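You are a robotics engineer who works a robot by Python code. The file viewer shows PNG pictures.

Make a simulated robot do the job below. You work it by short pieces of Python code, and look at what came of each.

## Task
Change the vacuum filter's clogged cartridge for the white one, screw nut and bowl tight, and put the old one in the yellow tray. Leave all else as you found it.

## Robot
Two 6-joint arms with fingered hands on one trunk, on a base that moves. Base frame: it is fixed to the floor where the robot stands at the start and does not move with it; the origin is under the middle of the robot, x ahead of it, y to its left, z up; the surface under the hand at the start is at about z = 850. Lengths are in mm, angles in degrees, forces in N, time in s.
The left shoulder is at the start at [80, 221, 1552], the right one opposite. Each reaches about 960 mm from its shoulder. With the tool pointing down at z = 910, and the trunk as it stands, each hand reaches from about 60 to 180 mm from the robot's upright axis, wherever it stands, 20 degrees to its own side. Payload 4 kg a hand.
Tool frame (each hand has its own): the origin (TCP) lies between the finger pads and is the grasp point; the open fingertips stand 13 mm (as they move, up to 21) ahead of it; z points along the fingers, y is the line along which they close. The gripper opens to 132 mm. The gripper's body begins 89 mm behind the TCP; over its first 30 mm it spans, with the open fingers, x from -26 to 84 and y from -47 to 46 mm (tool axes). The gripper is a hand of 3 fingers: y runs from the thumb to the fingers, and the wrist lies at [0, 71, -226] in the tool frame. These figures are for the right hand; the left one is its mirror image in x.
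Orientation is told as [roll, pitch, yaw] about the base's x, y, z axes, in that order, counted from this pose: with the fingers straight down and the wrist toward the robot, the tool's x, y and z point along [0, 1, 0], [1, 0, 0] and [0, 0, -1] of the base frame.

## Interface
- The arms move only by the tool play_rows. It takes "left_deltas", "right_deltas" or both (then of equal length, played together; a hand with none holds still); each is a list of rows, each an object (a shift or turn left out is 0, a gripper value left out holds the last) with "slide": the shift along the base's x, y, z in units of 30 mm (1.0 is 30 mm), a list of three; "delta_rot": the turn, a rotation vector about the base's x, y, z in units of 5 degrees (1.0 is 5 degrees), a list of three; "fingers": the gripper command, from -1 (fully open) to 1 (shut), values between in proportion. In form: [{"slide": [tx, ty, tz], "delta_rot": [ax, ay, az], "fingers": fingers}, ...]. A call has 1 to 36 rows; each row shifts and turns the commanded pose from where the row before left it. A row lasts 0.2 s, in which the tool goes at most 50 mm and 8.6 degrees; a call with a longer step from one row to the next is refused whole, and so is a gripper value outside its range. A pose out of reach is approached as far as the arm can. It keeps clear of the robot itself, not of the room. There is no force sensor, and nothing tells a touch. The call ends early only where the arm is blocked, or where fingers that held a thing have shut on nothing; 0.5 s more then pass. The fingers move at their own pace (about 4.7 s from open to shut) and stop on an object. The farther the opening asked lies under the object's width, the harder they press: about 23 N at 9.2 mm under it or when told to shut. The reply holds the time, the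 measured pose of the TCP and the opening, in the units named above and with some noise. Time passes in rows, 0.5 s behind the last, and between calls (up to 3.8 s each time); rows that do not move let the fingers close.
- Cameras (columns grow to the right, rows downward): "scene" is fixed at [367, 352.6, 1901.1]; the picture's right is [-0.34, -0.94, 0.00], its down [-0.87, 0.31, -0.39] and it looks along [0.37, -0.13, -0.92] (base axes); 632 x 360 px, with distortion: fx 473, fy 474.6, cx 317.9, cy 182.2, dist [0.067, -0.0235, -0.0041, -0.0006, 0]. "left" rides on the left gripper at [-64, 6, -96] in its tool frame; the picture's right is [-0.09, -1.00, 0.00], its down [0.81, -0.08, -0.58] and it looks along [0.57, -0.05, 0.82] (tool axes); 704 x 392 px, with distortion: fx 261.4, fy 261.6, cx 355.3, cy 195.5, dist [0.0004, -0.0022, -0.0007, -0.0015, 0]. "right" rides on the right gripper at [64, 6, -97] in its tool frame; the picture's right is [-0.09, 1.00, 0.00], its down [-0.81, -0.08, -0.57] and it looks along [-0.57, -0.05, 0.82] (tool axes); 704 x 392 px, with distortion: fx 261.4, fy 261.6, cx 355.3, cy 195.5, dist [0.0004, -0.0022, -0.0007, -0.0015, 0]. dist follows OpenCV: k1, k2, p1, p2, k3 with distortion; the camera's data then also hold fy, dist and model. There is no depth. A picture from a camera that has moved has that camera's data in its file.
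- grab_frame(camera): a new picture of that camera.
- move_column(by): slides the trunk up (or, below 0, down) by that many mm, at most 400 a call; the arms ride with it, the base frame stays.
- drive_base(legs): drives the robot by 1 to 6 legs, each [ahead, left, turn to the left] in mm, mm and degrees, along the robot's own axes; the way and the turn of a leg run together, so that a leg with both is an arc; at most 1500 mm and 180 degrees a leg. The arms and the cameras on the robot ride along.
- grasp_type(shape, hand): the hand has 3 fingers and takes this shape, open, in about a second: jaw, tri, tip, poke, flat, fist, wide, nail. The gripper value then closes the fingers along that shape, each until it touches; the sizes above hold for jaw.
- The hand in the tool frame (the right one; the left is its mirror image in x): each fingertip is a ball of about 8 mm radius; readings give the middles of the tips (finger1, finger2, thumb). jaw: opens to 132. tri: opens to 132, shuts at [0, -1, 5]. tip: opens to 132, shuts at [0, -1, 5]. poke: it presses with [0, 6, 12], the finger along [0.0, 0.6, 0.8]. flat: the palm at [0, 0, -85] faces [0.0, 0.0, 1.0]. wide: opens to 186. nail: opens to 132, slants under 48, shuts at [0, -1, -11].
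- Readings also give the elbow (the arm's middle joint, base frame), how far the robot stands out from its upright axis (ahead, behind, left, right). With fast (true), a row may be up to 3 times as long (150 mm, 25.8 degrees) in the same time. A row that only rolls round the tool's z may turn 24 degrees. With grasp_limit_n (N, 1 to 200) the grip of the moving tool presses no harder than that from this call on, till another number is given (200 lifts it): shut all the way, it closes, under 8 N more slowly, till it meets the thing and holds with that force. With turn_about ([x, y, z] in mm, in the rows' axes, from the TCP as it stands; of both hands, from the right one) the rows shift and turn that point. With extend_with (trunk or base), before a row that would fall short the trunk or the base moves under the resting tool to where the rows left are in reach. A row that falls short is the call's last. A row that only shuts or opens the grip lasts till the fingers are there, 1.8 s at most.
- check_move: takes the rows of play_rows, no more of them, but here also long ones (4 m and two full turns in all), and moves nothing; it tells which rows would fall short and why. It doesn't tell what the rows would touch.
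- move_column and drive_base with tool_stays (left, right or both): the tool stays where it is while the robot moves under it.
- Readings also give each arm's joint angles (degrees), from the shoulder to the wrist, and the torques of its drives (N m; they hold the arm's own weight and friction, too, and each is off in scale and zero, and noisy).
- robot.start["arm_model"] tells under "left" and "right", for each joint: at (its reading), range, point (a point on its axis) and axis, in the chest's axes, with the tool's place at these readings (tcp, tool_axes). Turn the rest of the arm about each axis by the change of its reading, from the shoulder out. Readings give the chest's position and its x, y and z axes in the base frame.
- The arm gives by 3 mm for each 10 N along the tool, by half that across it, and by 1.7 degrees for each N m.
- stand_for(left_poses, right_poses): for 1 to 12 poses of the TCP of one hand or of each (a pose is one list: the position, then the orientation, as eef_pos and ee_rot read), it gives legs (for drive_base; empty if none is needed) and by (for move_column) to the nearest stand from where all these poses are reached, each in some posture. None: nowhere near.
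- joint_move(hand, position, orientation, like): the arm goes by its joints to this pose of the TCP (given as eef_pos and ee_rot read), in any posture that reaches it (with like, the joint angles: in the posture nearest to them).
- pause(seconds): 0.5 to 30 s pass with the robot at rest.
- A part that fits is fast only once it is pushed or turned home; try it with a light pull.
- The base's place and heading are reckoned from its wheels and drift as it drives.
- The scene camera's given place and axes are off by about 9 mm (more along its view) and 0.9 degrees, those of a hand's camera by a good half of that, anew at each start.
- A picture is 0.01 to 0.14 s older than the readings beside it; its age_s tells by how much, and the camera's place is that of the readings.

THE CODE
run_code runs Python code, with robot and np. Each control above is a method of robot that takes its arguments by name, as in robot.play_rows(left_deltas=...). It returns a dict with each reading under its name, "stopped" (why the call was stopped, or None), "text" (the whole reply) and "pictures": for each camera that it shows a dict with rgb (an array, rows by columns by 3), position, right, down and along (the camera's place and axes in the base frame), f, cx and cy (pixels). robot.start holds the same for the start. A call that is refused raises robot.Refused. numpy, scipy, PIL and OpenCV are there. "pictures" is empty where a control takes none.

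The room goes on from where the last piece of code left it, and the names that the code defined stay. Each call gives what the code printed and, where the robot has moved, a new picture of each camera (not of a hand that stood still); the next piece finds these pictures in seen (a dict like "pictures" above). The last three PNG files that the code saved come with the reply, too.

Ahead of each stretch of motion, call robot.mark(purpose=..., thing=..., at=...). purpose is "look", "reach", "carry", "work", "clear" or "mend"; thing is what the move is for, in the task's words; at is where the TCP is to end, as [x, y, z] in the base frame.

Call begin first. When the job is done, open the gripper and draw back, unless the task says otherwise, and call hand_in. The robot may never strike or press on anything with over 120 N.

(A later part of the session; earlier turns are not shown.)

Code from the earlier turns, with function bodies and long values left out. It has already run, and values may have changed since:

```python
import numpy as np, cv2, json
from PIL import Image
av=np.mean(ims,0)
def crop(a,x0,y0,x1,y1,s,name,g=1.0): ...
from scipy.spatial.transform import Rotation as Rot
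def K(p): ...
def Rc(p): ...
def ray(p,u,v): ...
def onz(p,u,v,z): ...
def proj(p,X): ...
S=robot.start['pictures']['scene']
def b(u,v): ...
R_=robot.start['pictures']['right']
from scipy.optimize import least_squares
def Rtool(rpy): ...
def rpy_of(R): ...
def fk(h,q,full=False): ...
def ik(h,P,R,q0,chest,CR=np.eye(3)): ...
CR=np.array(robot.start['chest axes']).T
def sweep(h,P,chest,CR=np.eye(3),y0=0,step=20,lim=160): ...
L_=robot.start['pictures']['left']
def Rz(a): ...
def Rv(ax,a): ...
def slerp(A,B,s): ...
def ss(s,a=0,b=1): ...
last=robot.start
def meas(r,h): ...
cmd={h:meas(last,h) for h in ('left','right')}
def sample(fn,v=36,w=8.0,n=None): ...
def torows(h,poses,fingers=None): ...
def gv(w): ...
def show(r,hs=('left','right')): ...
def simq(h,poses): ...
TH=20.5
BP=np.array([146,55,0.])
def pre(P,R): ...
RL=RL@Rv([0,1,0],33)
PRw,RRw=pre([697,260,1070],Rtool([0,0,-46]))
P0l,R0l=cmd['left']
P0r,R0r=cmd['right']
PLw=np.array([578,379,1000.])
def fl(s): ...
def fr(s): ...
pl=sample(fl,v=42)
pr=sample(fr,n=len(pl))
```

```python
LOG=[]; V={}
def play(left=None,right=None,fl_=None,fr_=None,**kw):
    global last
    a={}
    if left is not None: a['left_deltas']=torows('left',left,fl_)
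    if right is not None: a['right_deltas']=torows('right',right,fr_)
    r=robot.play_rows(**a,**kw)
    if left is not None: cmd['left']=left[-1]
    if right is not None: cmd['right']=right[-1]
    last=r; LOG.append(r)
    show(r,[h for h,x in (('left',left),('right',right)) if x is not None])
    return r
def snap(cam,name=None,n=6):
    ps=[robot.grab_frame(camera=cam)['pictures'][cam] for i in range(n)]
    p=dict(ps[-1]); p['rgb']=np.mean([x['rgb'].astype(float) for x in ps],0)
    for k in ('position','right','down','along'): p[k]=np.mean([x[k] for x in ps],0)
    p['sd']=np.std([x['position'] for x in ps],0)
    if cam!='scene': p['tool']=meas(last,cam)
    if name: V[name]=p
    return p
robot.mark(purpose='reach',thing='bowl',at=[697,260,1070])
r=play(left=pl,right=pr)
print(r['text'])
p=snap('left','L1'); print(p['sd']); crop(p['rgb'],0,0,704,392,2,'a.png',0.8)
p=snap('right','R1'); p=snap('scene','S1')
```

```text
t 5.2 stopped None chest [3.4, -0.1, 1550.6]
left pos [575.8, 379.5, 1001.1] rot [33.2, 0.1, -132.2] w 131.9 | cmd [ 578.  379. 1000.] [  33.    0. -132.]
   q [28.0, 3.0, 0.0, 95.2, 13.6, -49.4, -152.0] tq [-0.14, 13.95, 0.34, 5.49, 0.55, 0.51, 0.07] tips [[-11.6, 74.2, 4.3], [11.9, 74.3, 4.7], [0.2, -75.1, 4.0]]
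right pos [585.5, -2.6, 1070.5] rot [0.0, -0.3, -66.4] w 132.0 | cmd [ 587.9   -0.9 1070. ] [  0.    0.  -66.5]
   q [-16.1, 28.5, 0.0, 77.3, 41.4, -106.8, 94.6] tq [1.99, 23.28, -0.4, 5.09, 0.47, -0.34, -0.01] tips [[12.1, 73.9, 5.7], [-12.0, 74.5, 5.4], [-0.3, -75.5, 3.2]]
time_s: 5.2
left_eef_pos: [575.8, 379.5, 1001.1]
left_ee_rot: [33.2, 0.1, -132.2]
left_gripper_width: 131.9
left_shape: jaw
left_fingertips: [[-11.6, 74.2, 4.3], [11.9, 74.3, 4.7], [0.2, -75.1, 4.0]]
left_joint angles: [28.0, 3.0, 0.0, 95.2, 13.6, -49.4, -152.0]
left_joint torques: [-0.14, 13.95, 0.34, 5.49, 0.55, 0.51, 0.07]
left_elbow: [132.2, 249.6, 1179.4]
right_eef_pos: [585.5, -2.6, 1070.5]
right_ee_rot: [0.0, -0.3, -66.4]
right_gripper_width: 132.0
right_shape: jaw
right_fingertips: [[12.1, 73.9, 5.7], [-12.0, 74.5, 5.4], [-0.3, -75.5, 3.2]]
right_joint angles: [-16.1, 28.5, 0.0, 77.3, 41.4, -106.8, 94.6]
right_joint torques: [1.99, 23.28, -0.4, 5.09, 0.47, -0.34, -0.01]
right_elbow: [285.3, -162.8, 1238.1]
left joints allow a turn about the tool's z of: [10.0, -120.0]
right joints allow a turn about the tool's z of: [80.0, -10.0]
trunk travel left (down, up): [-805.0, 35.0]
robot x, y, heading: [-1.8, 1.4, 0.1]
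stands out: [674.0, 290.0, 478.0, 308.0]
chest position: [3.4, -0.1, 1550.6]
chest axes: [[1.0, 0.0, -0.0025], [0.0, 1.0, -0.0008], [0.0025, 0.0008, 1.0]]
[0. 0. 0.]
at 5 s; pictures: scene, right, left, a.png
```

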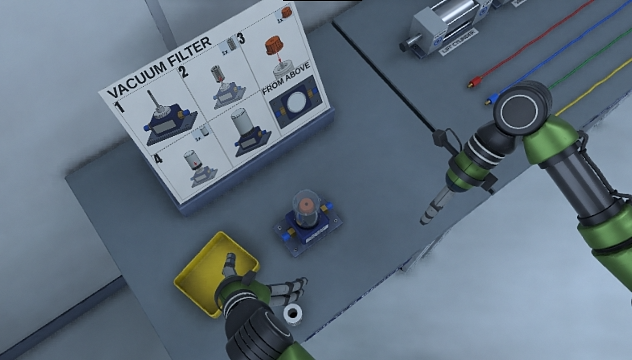

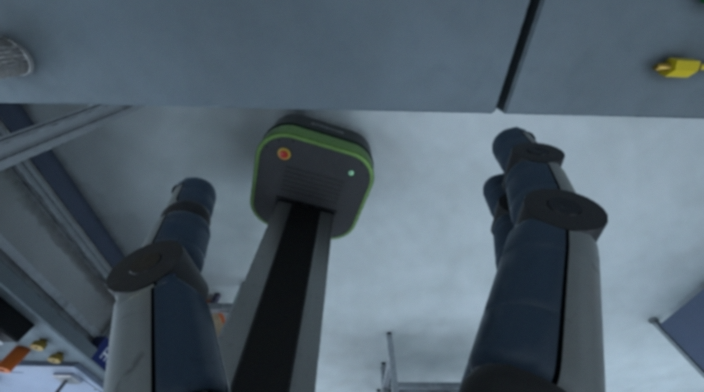

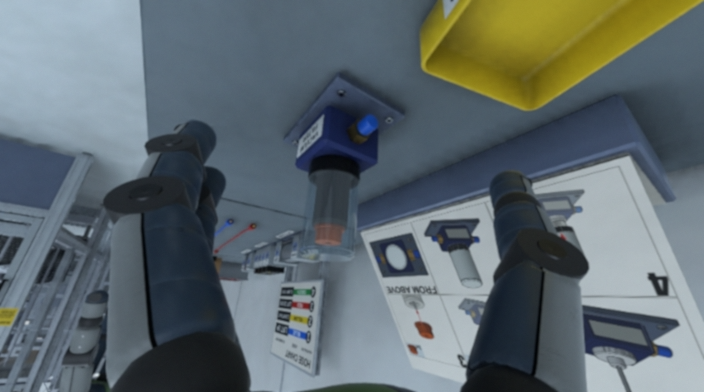

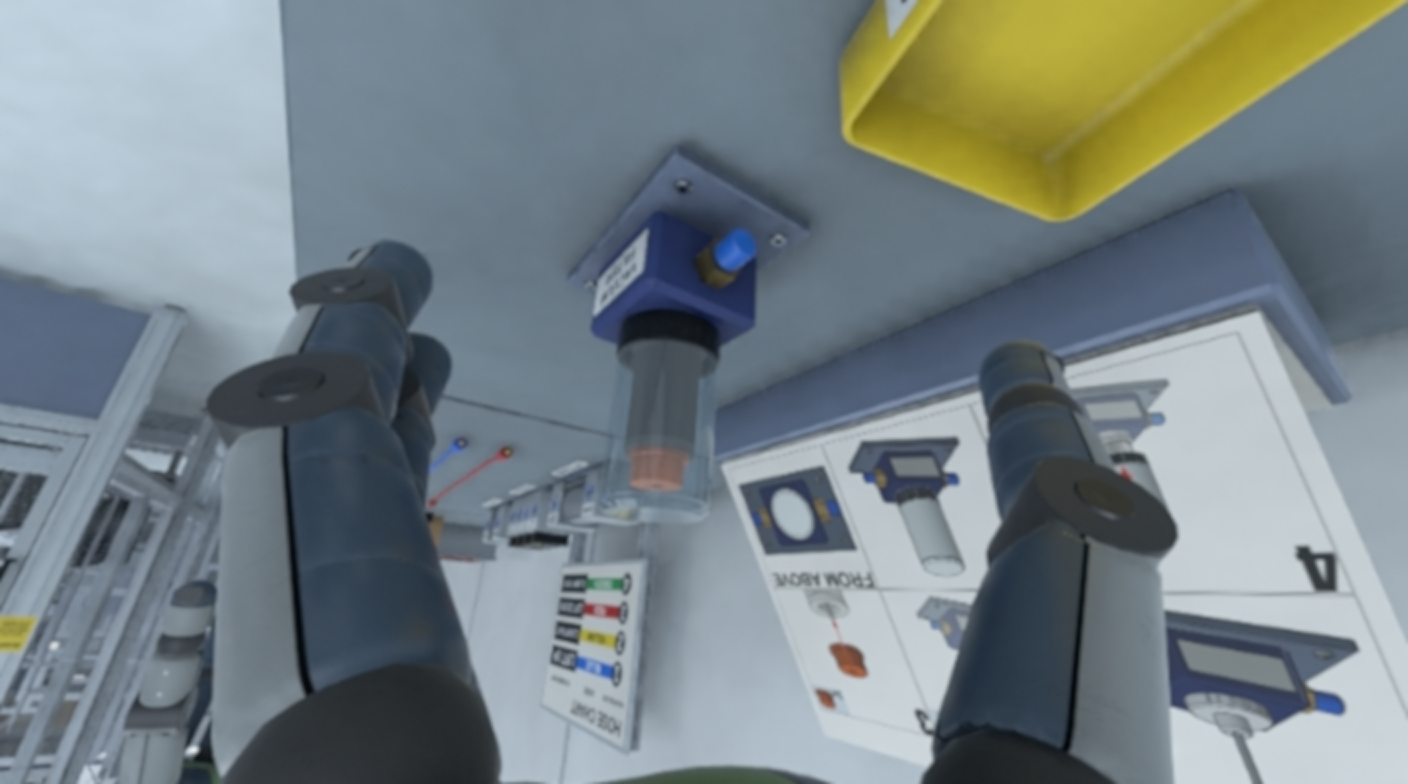

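```python
def tri(obs):
    A=np.zeros((3,3)); B=np.zeros(3)
    for p,(u,v) in obs:
        d=ray(p,u,v); M=np.eye(3)-np.outer(d,d); A+=M; B+=M@np.array(p['position'])
    X=np.linalg.solve(A,B); return X,[np.round(proj(p,X)[0]-uv,1) for p,uv in obs]
h2=lambda u,v:((u+.5)/2-.5,(v+.5)/2-.5)
L1=V['L1']
for n,a_,b_ in [('scrF',(683,186),(814,476)),('scrL',(779,241),(716,346)),('scrR',(590,285),(1053,302)),('nut',(656,484),(878,205)),('bowl',(657,514),(878,193))]:
    print(n,*tri([(L1,h2(*a_)),(S,b(*b_))]))
def side(p,C,name,half=70,z0=840,z1=1030,s=6,g=0.75,grid=True):
    C=np.array([C[0],C[1],0.]); d=C-np.array(p['position']); d[2]=0; d/=np.linalg.norm(d); e=np.array([d[1],-d[0],0])
    us=np.arange(-half,half,1/s); zs=np.arange(z1,z0,-1/s)
    X=C+us[None,:,None]*e+zs[:,None,None]*np.array([0,0,1.])
    uv=projf(p,X.reshape(-1,3)).reshape(len(zs),len(us),2).astype(np.float32)
    im=cv2.remap(p['rgb'].astype(np.float32),uv[...,0],uv[...,1],cv2.INTER_CUBIC)
    im=np.ascontiguousarray(np.clip(255*(np.clip(im,0,255)/255)**g,0,255).astype(np.uint8))
    if grid:
        for z in range(int(np.ceil(z0/10)*10),int(z1),10):
            y=int((z1-z)*s); cv2.line(im,(0,y),(14,y),(255,255,0),1); cv2.line(im,(im.shape[1]-14,y),(im.shape[1],y),(255,255,0),1); cv2.putText(im,str(z),(16,y+4),0,0.4,(255,255,0),1)
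            cv2.circle(im,(int(half*s),y),1,(255,0,0),-1)
    if name: Image.fromarray(im).save(name)
    return im
def projf(p,X):
    Xc=(np.atleast_2d(X)-np.array(p['position']))@Rc(p).T; x=Xc[:,0]/Xc[:,2]; y=Xc[:,1]/Xc[:,2]; r2=x*x+y*y
    k1,k2,p1,p2,k3=p['dist']; f=1+k1*r2+k2*r2*r2
    return np.c_[p['f']*(x*f+2*p1*x*y+p2*(r2+2*x*x))+p['cx'],p['fy']*(y*f+p1*(r2+2*y*y)+2*p2*x*y)+p['cy']]
side(L1,[697,260],'a.png');
```

```text
scrF [647.4 303.3 854.4] [array([3.3, 1.4]), array([1.3, 0.9])]
scrL [709.4 322.1 855.6] [array([2.6, 0.6]), array([1.2, 0.4])]
scrR [679.9 194.4 856.6] [array([3. , 1.3]), array([1.3, 1.2])]
nut [692.5 258.6 993.3] [array([3. , 0.8]), array([1.4, 0.7])]
bowl [ 692.2  259.6 1008.4] [array([1.7, 0.5]), array([0.8, 0.4])]
at 5 s; pictures: a.png
```

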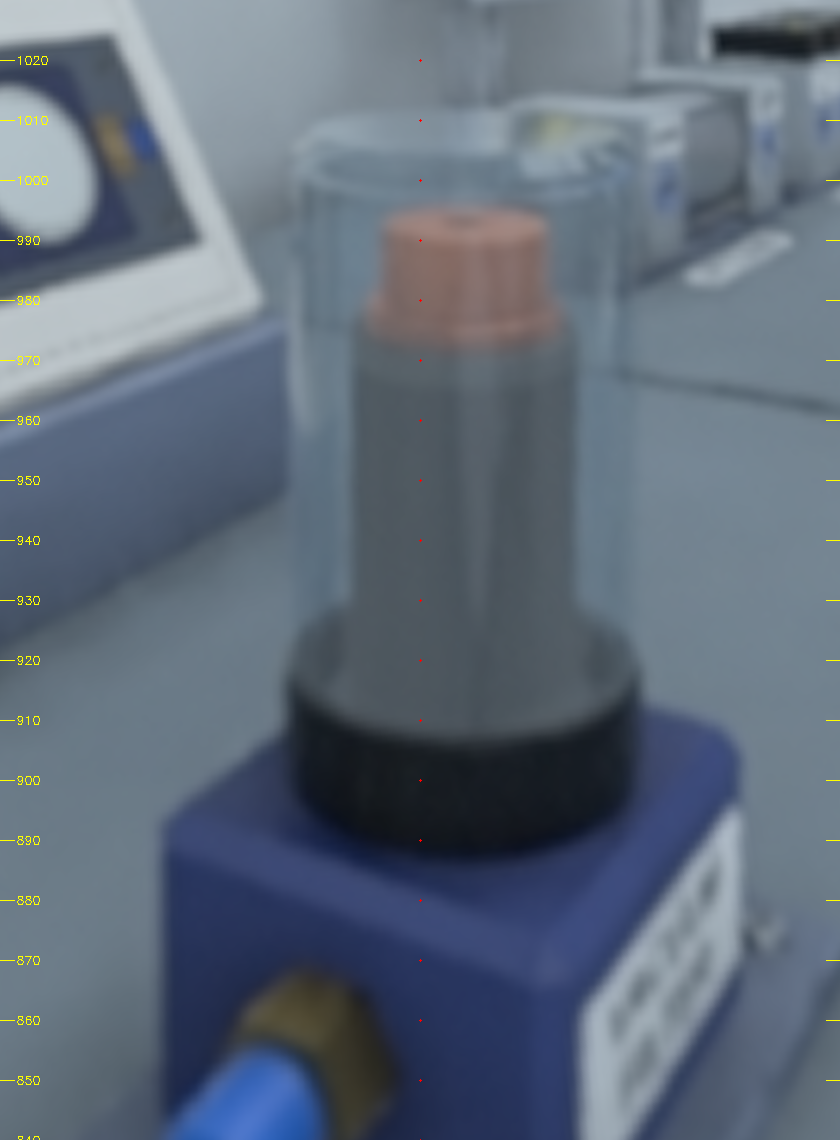

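```python
robot.mark(purpose='reach',thing='bowl',at=[688,255,1070])
r=robot.drive_base(legs=[[147,23,20.4]],tool_stays='left'); last=r; LOG.append(r)
print(r['text'])
p=snap('left','L2'); p=snap('right','R2'); crop(p['rgb'],0,0,704,392,2,'a.png',0.8); p=snap('scene','S2')
side(V['L2'],[693,258],'b.png');
```

```text
time_s: 8.9
left_eef_pos: [571.1, 385.0, 1001.2]
left_ee_rot: [32.9, 0.1, -131.1]
left_gripper_width: 131.9
left_shape: jaw
left_fingertips: [[-11.6, 74.2, 4.3], [11.9, 74.3, 4.7], [0.2, -75.1, 4.0]]
left_joint angles: [2.2, -9.1, 0.0, 108.0, 7.4, -49.2, -144.5]
left_joint torques: [-0.65, 10.03, 0.02, 5.45, 0.33, 0.57, 0.17]
left_elbow: [113.9, 273.4, 1177.0]
right_eef_pos: [684.5, 255.0, 1069.9]
right_ee_rot: [0.0, -0.3, -45.2]
right_gripper_width: 132.0
right_shape: jaw
right_fingertips: [[12.1, 73.9, 5.7], [-12.0, 74.5, 5.4], [-0.3, -75.5, 3.2]]
right_joint angles: [-16.1, 28.5, 0.0, 77.4, 41.4, -106.9, 94.6]
right_joint torques: [1.84, 24.55, -0.9, 4.66, 0.53, -0.19, -0.04]
right_elbow: [462.5, -3.6, 1240.0]
trunk travel left (down, up): [-805.0, 35.0]
robot x, y, heading: [141.4, 48.3, 21.3]
stands out: [673.0, 290.0, 296.0, 309.0]
chest position: [139.9, 49.1, 1551.6]
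chest axes: [[0.9324, 0.3613, -0.002], [-0.3613, 0.9324, -0.0005], [0.0017, 0.0012, 1.0]]
at 9 s; pictures: scene, right, left, a.png, b.png
```

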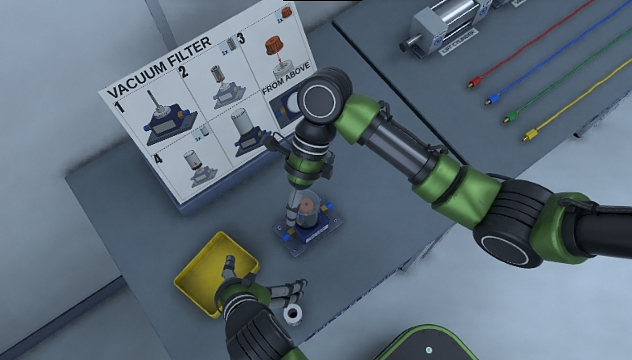

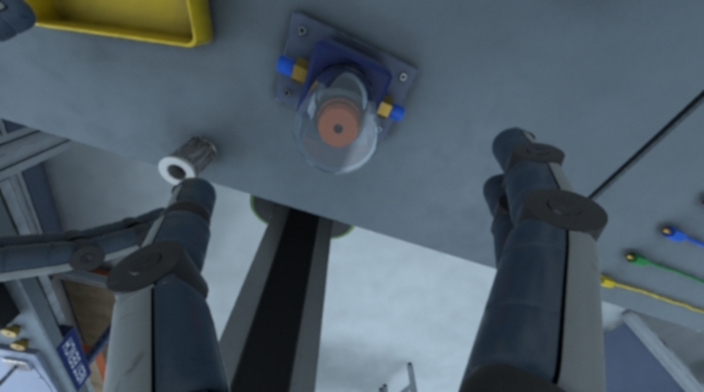

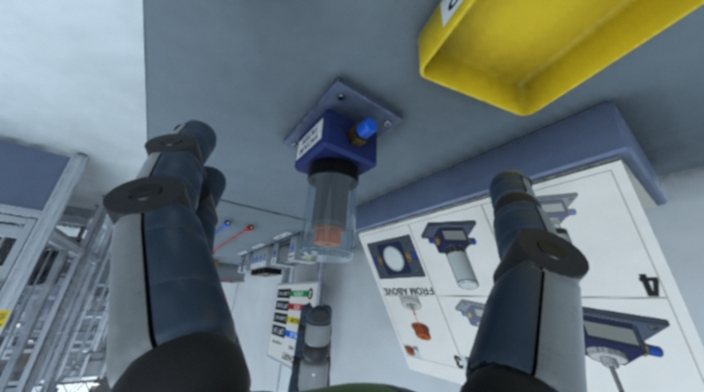

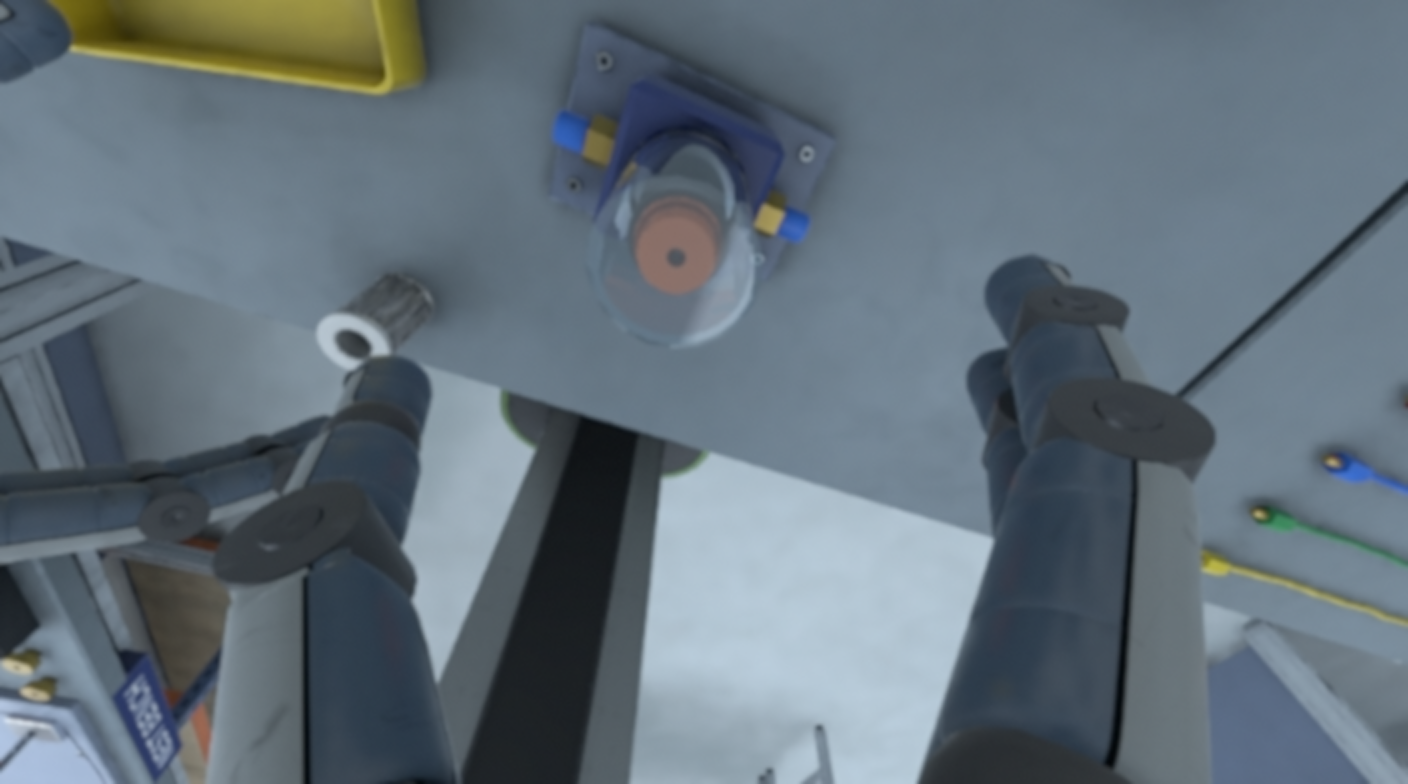

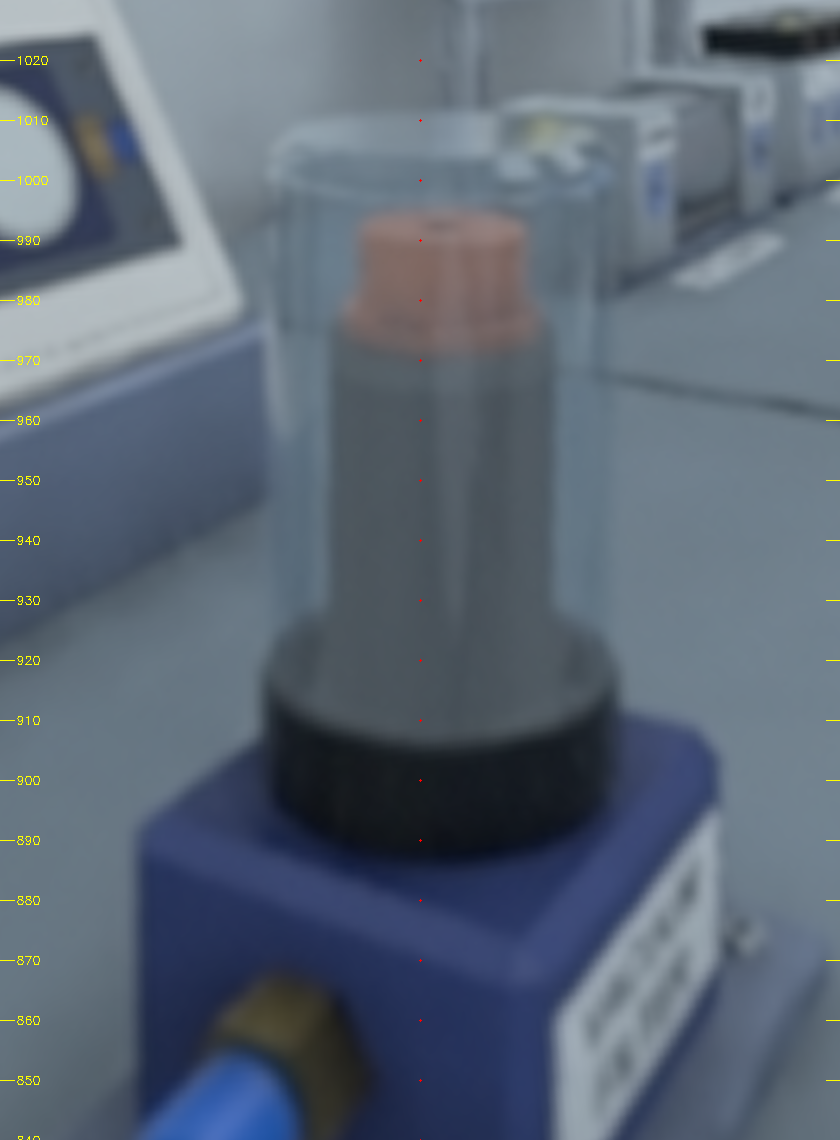

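```python
for h in cmd: cmd[h]=meas(last,h)
def zoom(p,pts,name,r=14,s=12,g=0.7):
    tiles=[]
    for (u,v) in pts:
        M=np.array([[1/s,0,u-r],[0,1/s,v-r]],np.float32)
        t=cv2.warpAffine(p['rgb'].astype(np.float32),M,(2*r*s,2*r*s),flags=cv2.INTER_CUBIC|cv2.WARP_INVERSE_MAP)
        t=np.clip((t-t.min())/(t.max()-t.min()),0,1)*255; t=np.ascontiguousarray(t.astype(np.uint8))
        cv2.drawMarker(t,(r*s,r*s),(255,0,0),cv2.MARKER_CROSS,14,1); tiles.append(t)
    im=np.hstack(tiles)
    if name: Image.fromarray(im).save(name)
    return im
def dark(p,uv,sig=1.0,r=2):
    g=p['rgb'].mean(2).astype(np.float32); d=cv2.GaussianBlur(g,(0,0),sig)-cv2.GaussianBlur(g,(0,0),sig*1.8)
    M=np.array([[.1,0,uv[0]-r],[0,.1,uv[1]-r]],np.float32)
    from scipy.ndimage import map_coordinates
    yy,xx=np.mgrid[-r:r:.05,-r:r:.05]; t=map_coordinates(d,[yy+uv[1],xx+uv[0]],order=3); i=np.unravel_index(t.argmin(),t.shape)
    return (uv[0]+xx[i],uv[1]+yy[i])
OB={'R2':{'sL':dark(V['R2'],h2(604,62)),'sF':dark(V['R2'],h2(574,185)),'sB':dark(V['R2'],h2(807,153)),'sR':dark(V['R2'],h2(757,259),r=1),'nut':dark(V['R2'],h2(676,257),2.5)},
    'L2':{'sF':dark(V['L2'],(341,97)),'sL':dark(V['L2'],(387.5,124)),'nut':(325.5,243)}}
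print(OB)
a=zoom(V['R2'],OB['R2'].values(),'a.png',s=9); zoom(V['L2'],OB['L2'].values(),'b.png',r=18)
for k in OB['L2']: print(k,*tri([(V[n],OB[n][k]) for n in OB]))
print([ (k,onz(V['R2'],*OB['R2'][k],856)) for k in OB['R2']])
for h,n in (('left','L2'),('right','R2')):
    P,R=V[n]['tool']; print(R.T@(V[n]['position']-P)); print(np.round(Rc(V[n])@R,4).tolist())
```

```text
{'R2': {'sL': (np.float64(301.5), np.float64(30.1)), 'sF': (np.float64(286.05), np.float64(92.5)), 'sB': (np.float64(402.95), np.float64(76.7)), 'sR': (np.float64(378.2), np.float64(129.45)), 'nut': (np.float64(337.6), np.float64(128.5))}, 'L2': {'sF': (np.float64(340.15), np.float64(98.2)), 'sL': (np.float64(387.25), np.float64(124.4)), 'nut': (325.5, 243)}}
sF [631.9 309.4 867.1] [array([-0.6, -1.6]), array([-1.7,  0.2])]
sL [691.5 327.5 867. ] [array([-0.5, -1.3]), array([-1.,  0.])]
nut [677.5 264.7 995.1] [array([-0.3, -1.5]), array([-1. ,  0.3])]
[('sL', array([689.3, 327.6, 856. ])), ('sF', array([627. , 308.4, 856. ])), ('sB', array([723.8, 217.1, 856. ])), ('sR', array([661.4, 197.5, 856. ])), ('nut', array([630.4, 237.2, 856. ]))]
[-63.    7.2 -95.9]
[[-0.0919, -0.9958, 0.0011], [0.8134, -0.0756, -0.5766], [0.5743, -0.0522, 0.817]]
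[ 65.3   6.  -98.8]
[[-0.0933, 0.9957, -0.0007], [-0.814, -0.0765, -0.5758], [-0.5734, -0.0531, 0.8176]]
at 9 s; pictures: a.png, b.png
```

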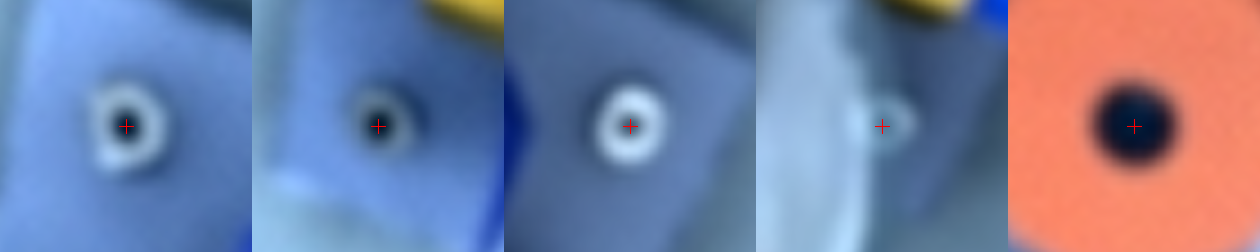

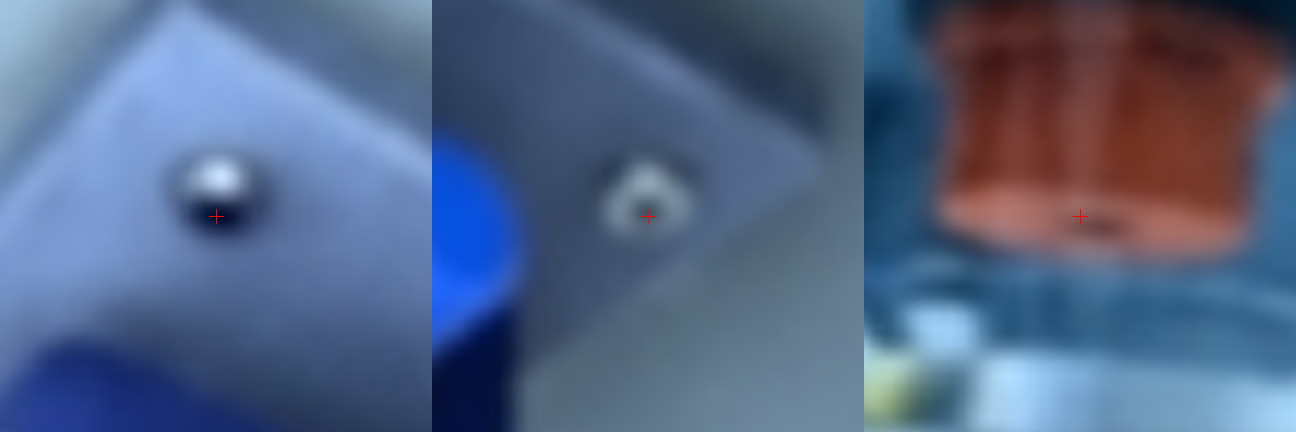

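```python
OB['L2']['nut']=(326.7,243.6)
def line(h,P1,R1=None,**k):
    P0,R0_=cmd[h]; P1=np.array(P1,float); R1=R0_ if R1 is None else R1
    return sample(lambda s:(P0+(P1-P0)*s,slerp(R0_,R1,s)),**k)
def Y(y): return Rtool([0,0,y])
F=np.array([677.5,264])
pr=line('right',[*F,1025],Y(-108))
print(robot.check_move(right_deltas=torows('right',pr+[(np.r_[F,988],Y(-120))]+[(np.r_[F,988],Y(y)) for y in range(-100,31,10)]))['text'])
robot.mark(purpose='reach',thing='bowl',at=[*F,988])
r=play(right=pr,fr_={0:gv(84)})
p=snap('right','R3'); crop(p['rgb'],0,0,704,392,2,'a.png',0.8)
side(snap('left','L3'),F,'b.png',z0=880,z1=1070);
```

```text
right hand would fall short: row 23, 24, 25 (row 23: joint 5 at its end (1 is at the shoulder); short by 2.0 mm and 5.0 degrees; no clear posture reaches the last pose from here; it does with the tool turned by [29.0, -8.0, 0.0] degrees about the base axes; with extend_with the robot looks for a place from which the rows are in reach)
right fingertips at the last pose, as now bent (base frame): [[737.0, 312.0, 984.0], [749.0, 291.0, 984.0], [614.0, 227.0, 985.0]]
t 11.4 stopped None chest [139.9, 49.1, 1551.6]
right pos [678.6, 264.7, 1026.3] rot [-0.3, -0.1, -108.0] w 86.5 | cmd [ 677.5  264.  1025. ] [   0.    0. -108.]
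   q [-20.7, 17.2, 0.0, 87.2, 20.3, -69.7, 148.8] tq [0.96, 20.21, -0.48, 5.09, 0.32, 0.23, -0.06] tips [[11.8, 49.8, 5.7], [-12.4, 50.4, 6.1], [0.2, -51.0, 4.7]]
at 11 s; pictures: scene, right, a.png, b.png
```

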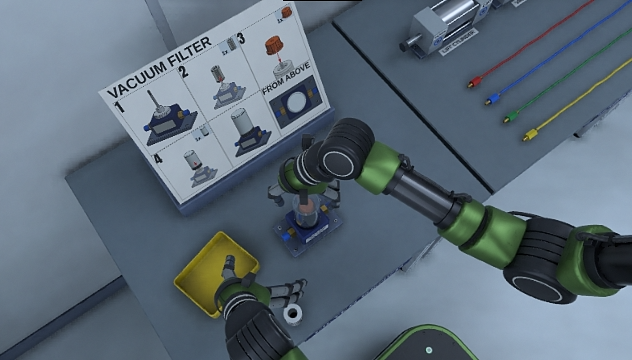

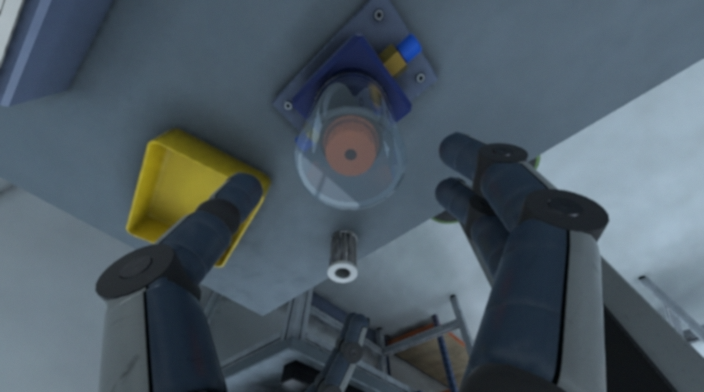

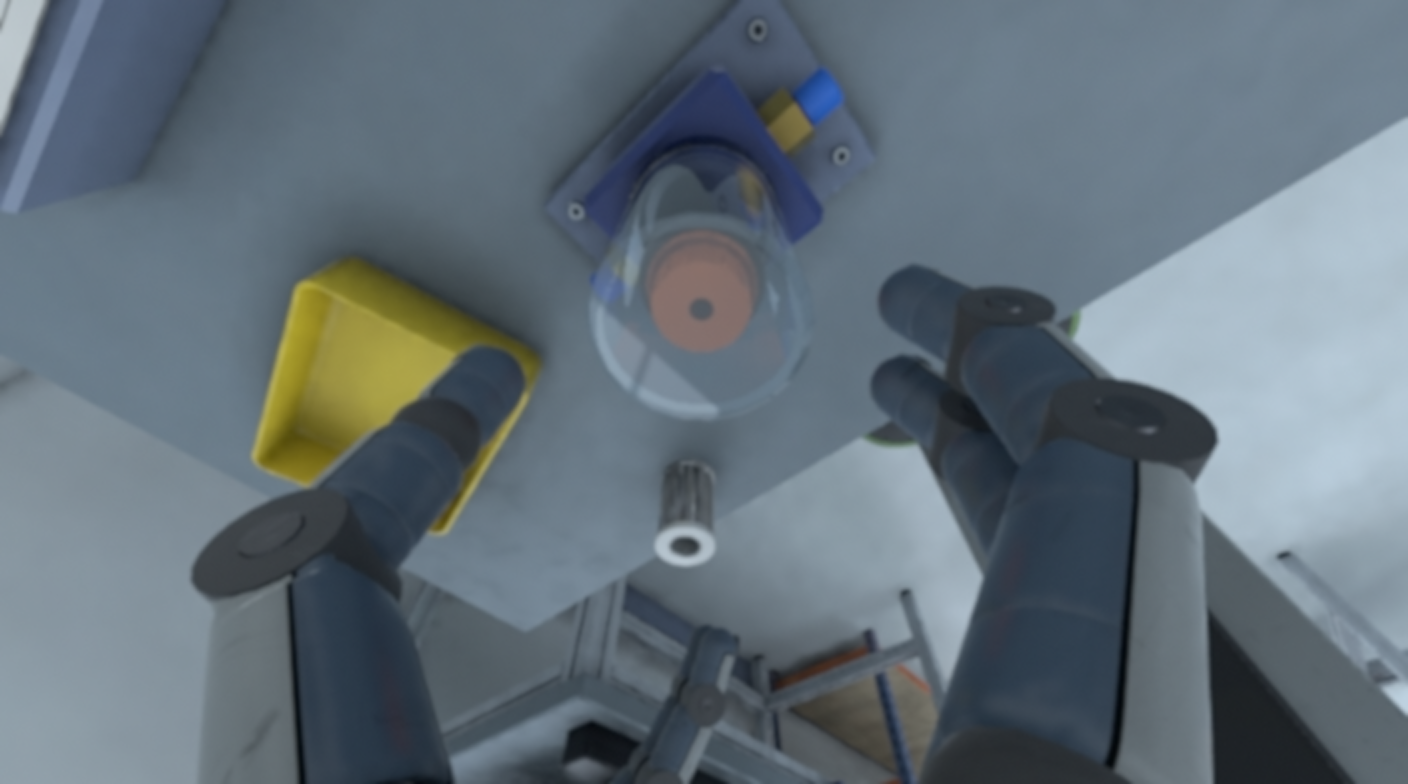

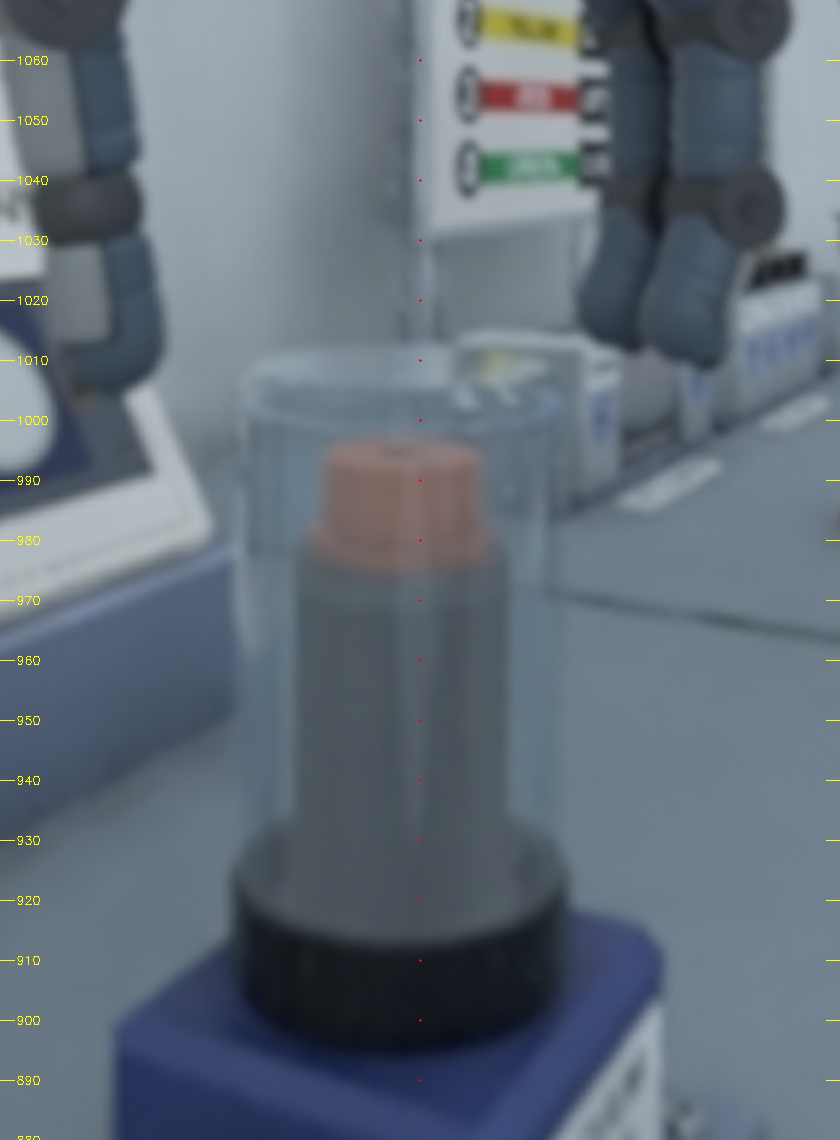

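```python
print(V['L2']['position'],V['L3']['position'],V['L2']['tool'][0],V['L3']['tool'][0])
print(np.round(Rc(V['L2']),4).tolist(),np.round(Rc(V['L3']),4).tolist())
for n in ('R1','R2','R3','L1','L2','L3'):
    P,R=V[n]['tool']; print(n,R.T@(V[n]['position']-P),np.round(Rc(V[n])@R,4)[[0,2]].tolist())
p=V['R3']
OB['R3']={'sL':dark(p,h2(576,212)),'sB':dark(p,h2(758,30)),'sR':dark(p,h2(842,156)),'nut':dark(p,h2(701,309),3),'new':dark(p,h2(685,545),3)}
OB['R2']['new']=dark(V['R2'],h2(353,344),3.5)
def corr(p,x):
    q=dict(p); R=Rc(p); q['position']=np.array(p['position'])+R.T@x[:3]
    R2=Rot.from_rotvec(np.radians(x[3:6])).as_matrix()@R; q['right'],q['down'],q['along']=R2; return q
def pts_of(g):
    c=g[:2]; a=np.radians(g[2]); e=np.array([np.cos(a),np.sin(a)]); f=np.array([-e[1],e[0]])
    d={k:np.r_[c+sx*g[3]*e+sy*g[4]*f,g[5]] for k,sx,sy in (('sL',1,1),('sF',-1,1),('sB',1,-1),('sR',-1,-1))}
    d['nut']=np.r_[c,g[6]]; d['new']=g[7:10]; return d
def BA(sp=0.5,sr=0.1):
    global G,HE
    names=list(OB); g0=np.array([677.5,264,17,31,55,865,995,500,360,915.])
    def f(x):
        g=x[:10]; he={'R':x[10:16],'L':x[16:22]}; P=pts_of(g); res=[x[10:13]/3.5,x[13:16]/.4,x[16:19]/3.5,x[19:22]/.4]
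        for i,n in enumerate(names):
            e=x[22+6*i:28+6*i]; res+= [e[:3]/sp,e[3:]/sr]; q=corr(V[n],he[n[0]]+e)
            for k,uv in OB[n].items(): res.append((projf(q,P[k])[0]-uv)/(0.8 if k=='new' else 0.35))
        return np.concatenate(res)
    s=least_squares(f,np.r_[g0,np.zeros(12+6*len(names))]); sd=np.sqrt(np.diag(np.linalg.pinv(s.jac.T@s.jac)))
    G=s.x[:10]; HE={'R':s.x[10:16],'L':s.x[16:22]}
    with np.printoptions(precision=2): print('chi2',2*s.cost,'\nG',G,'\n +-',sd[:10],'\nR',HE['R'],sd[10:16],'\nL',HE['L'],sd[16:22])
BA()
```

```text
[ 487.2  448.5 1047.5] [ 487.7  448.5 1046.8] [ 571.1  385.  1001.2] [ 571.6  385.1 1001.1]
[[0.597, 0.8008, -0.0491], [0.3273, -0.1873, 0.9261], [0.7325, -0.5689, -0.3739]] [[0.5956, 0.8017, -0.0498], [0.3287, -0.1867, 0.9258], [0.7329, -0.5677, -0.3748]]
R1 [ 62.7   5.8 -96.6] [[-0.0905, 0.9959, -0.0008], [-0.5725, -0.0513, 0.8182]]
R2 [ 65.3   6.  -98.8] [[-0.0933, 0.9957, -0.0007], [-0.5734, -0.0531, 0.8176]]
R3 [ 62.6   5.2 -97.1] [[-0.0911, 0.9959, 0.0005], [-0.573, -0.0527, 0.8178]]
L1 [-62.8   4.4 -96.3] [[-0.0946, -0.9955, -0.0002], [0.5737, -0.0547, 0.8172]]
L2 [-63.    7.2 -95.9] [[-0.0919, -0.9958, 0.0011], [0.5743, -0.0522, 0.817]]
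L3 [-63.2   7.3 -95.4] [[-0.0936, -0.9956, 0.0008], [0.5734, -0.0533, 0.8175]]
chi2 6.724444095271457 
G [681.35 263.97  17.19  31.64  56.27 862.94 994.63 493.87 359.98 905.31] 
 +- [0.82 0.84 0.37 0.39 0.68 3.94 3.02 5.01 2.36 5.73] 
R [ 3.   -2.52 -0.71 -0.21  0.11 -0.09] [0.94 1.76 2.51 0.21 0.22 0.29] 
L [-0.42  0.04 -2.12 -0.09 -0.1   0.12] [1.85 2.89 2.96 0.37 0.33 0.22]
at 11 s; pictures: none, as the robot has not moved
```

```python
F=np.array([681.2,264.0])
pr=line('right',[*F,986],Y(-120),v=16)
n=len(pr); pr=pr+[pr[-1]]
r=play(right=pr,fr_={n:1}); print(r['text'].split('right_elbow')[1][:200])
CT={'right':np.array([63.7,5.9,-96.6]),'left':np.array([-63.7,5.9,-96.3])}
def tcp_from(p):
    h='right' if (p['tool'][1].T@(p['position']-p['tool'][0]))[0]>0 else 'left'
    return p['position']-p['tool'][1]@CT[h]
p=snap('right','R4'); crop(p['rgb'],0,0,704,392,2,'a.png',0.8); print(tcp_from(p))
side(snap('left','L4'),F,'b.png',z0=880,z1=1070);
```

```text
t 15.2 stopped None chest [140.3, 49.5, 1551.6]
right pos [681.7, 263.3, 985.5] rot [-0.1, 0.0, -119.9] w 49.4 | cmd [681.2 264.  986. ] [   0.    0. -120.]
   q [-22.0, 15.9, 0.0, 82.3, 12.6, -60.0, 160.7] tq [2.87, 21.3, -0.22, 6.41, 0.14, 0.2, -0.14] tips [[11.8, 33.7, 5.7], [-11.8, 32.8, 5.0], [-0.7, -32.4, 3.7]]
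: [396.8, -34.2, 1202.0]
right joints allow a turn about the tool's z of: [0.0, -120.0]
trunk travel left (down, up): [-805.0, 35.0]
robot x, y, heading: [141.3, 48.3, 21.3]
stands out: [647.0, 290.0,
[681.2 263.8 986.2]
at 15 s; pictures: scene, right, a.png, b.png
```

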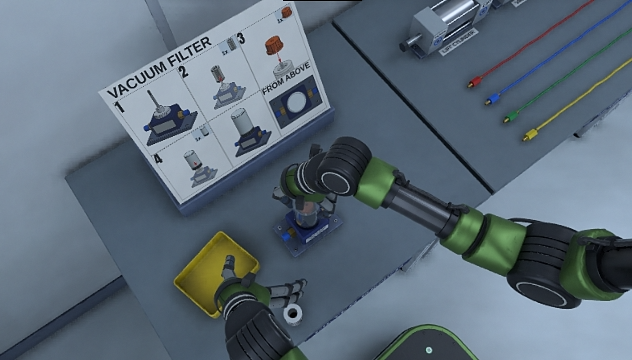

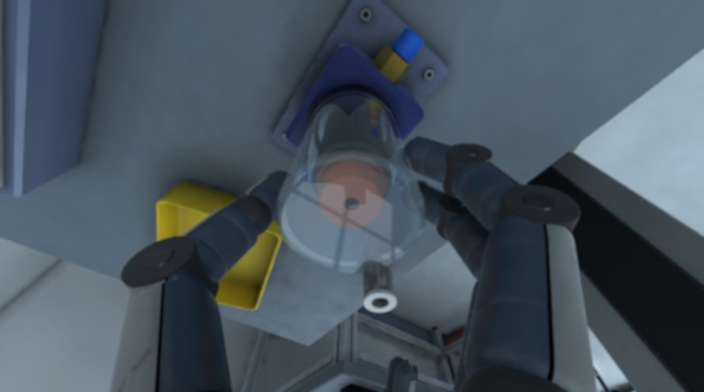

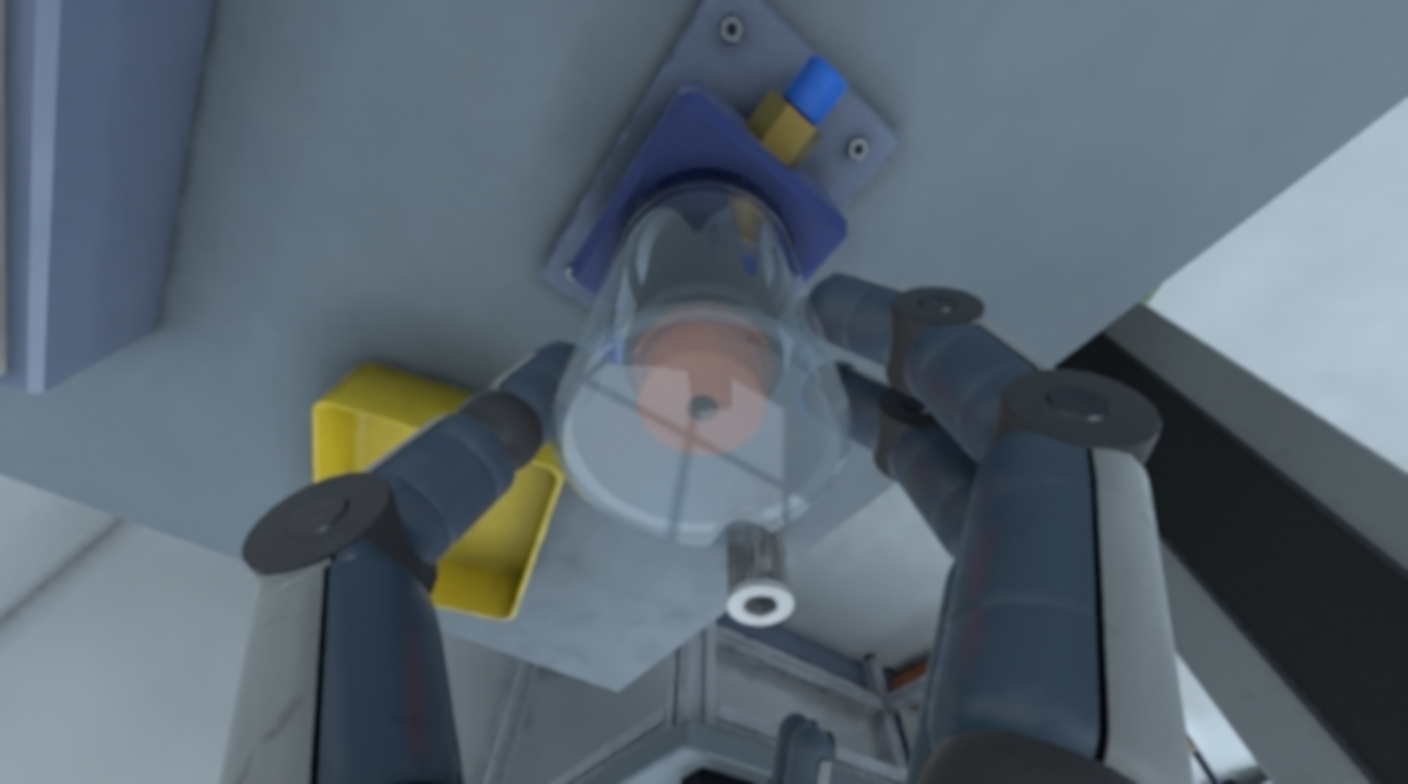

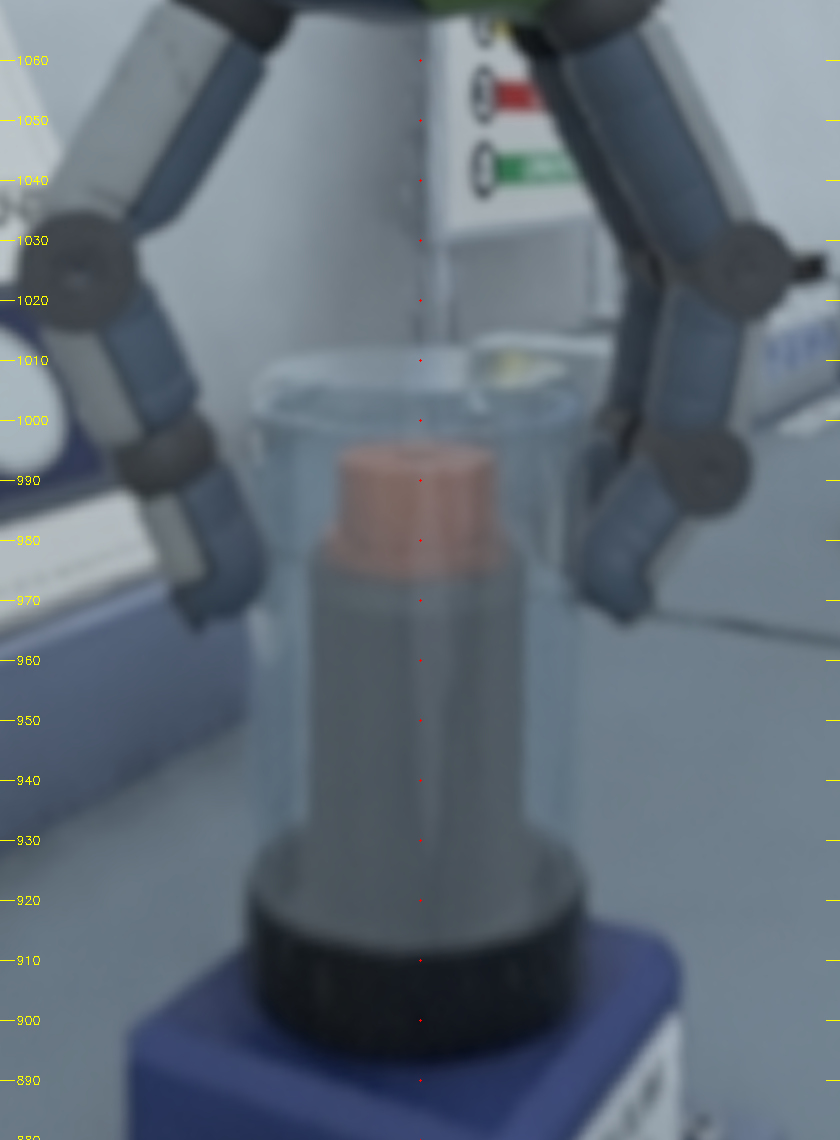

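```python
def turn(h,y1,dz=0,w=8.2,xy=None):
    P0,R0_=cmd[h]; y0=rpy_of(R0_)[2]; P1=P0+[0,0,dz]
    if xy is not None: P1[:2]=xy
    return sample(lambda s:(P0+(P1-P0)*s,Rz((y1-y0)*s)@R0_),w=w)
robot.mark(purpose='work',thing='bowl',at=[*F,987])
r=play(right=turn('right',-4,1.2))
p=snap('right','R5'); print(tcp_from(p))
LREF=dict(V['L4'])
for k in ('position','right','down','along'): LREF[k]=np.mean([V[n][k] for n in ('L2','L3','L4')],0)
def lsnap(name,n=8):
    p=snap('left',name,n); q=dict(LREF); q['rgb']=p['rgb']; return q
def shift(a,b_,box):
    x0,y0,x1,y1=box
    from scipy.ndimage import map_coordinates
    A=cv2.GaussianBlur(a['rgb'].astype(np.float32),(0,0),.6); B=cv2.GaussianBlur(b_['rgb'].astype(np.float32),(0,0),.6)
    yy,xx=np.mgrid[y0:y1,x0:x1]
    def f(x): return np.concatenate([(x[2]*map_coordinates(B[y0-20:y1+20,x0-20:x1+20,c],[yy-y0+20+x[1],xx-x0+20+x[0]],order=3)+x[3]-A[y0:y1,x0:x1,c]).ravel() for c in range(3)])
    return np.round(least_squares(f,[0.01,0.01,1,0.],diff_step=None,jac=lambda x:np.array([(f(x+d)-f(x-d))/.02 for d in np.eye(4)*.01]).T,loss='soft_l1',f_scale=3).x[:2],2)
q=lsnap('L5')
Image.fromarray(np.hstack([side(LREF,F,None,half=50,z0=880,z1=1040),side(q,F,None,half=50,z0=880,z1=1040)])).save('b.png')
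print('base',shift(LREF,q,(295,100,385,150)),'ring top',shift(LREF,q,(315,166,350,177)))
```

```text
t 19.0 stopped None chest [140.0, 48.6, 1551.5]
right pos [681.8, 262.5, 987.8] rot [-0.1, 0.2, -4.0] w 49.6 | cmd [681.2 264.  987.2] [ 0.  0. -4.]
   q [-19.0, 38.0, 0.0, 47.3, 29.3, -113.4, 49.2] tq [1.88, 33.09, -0.22, 7.08, 0.8, 0.35, -0.43] tips [[12.1, 32.8, 4.7], [-12.2, 31.7, 5.6], [-0.1, -32.7, 4.1]]
[679.7 263.1 988.4]
base [ 0.4 -0.2] ring top [0.4 0.3]
at 19 s; pictures: scene, right, b.png
```

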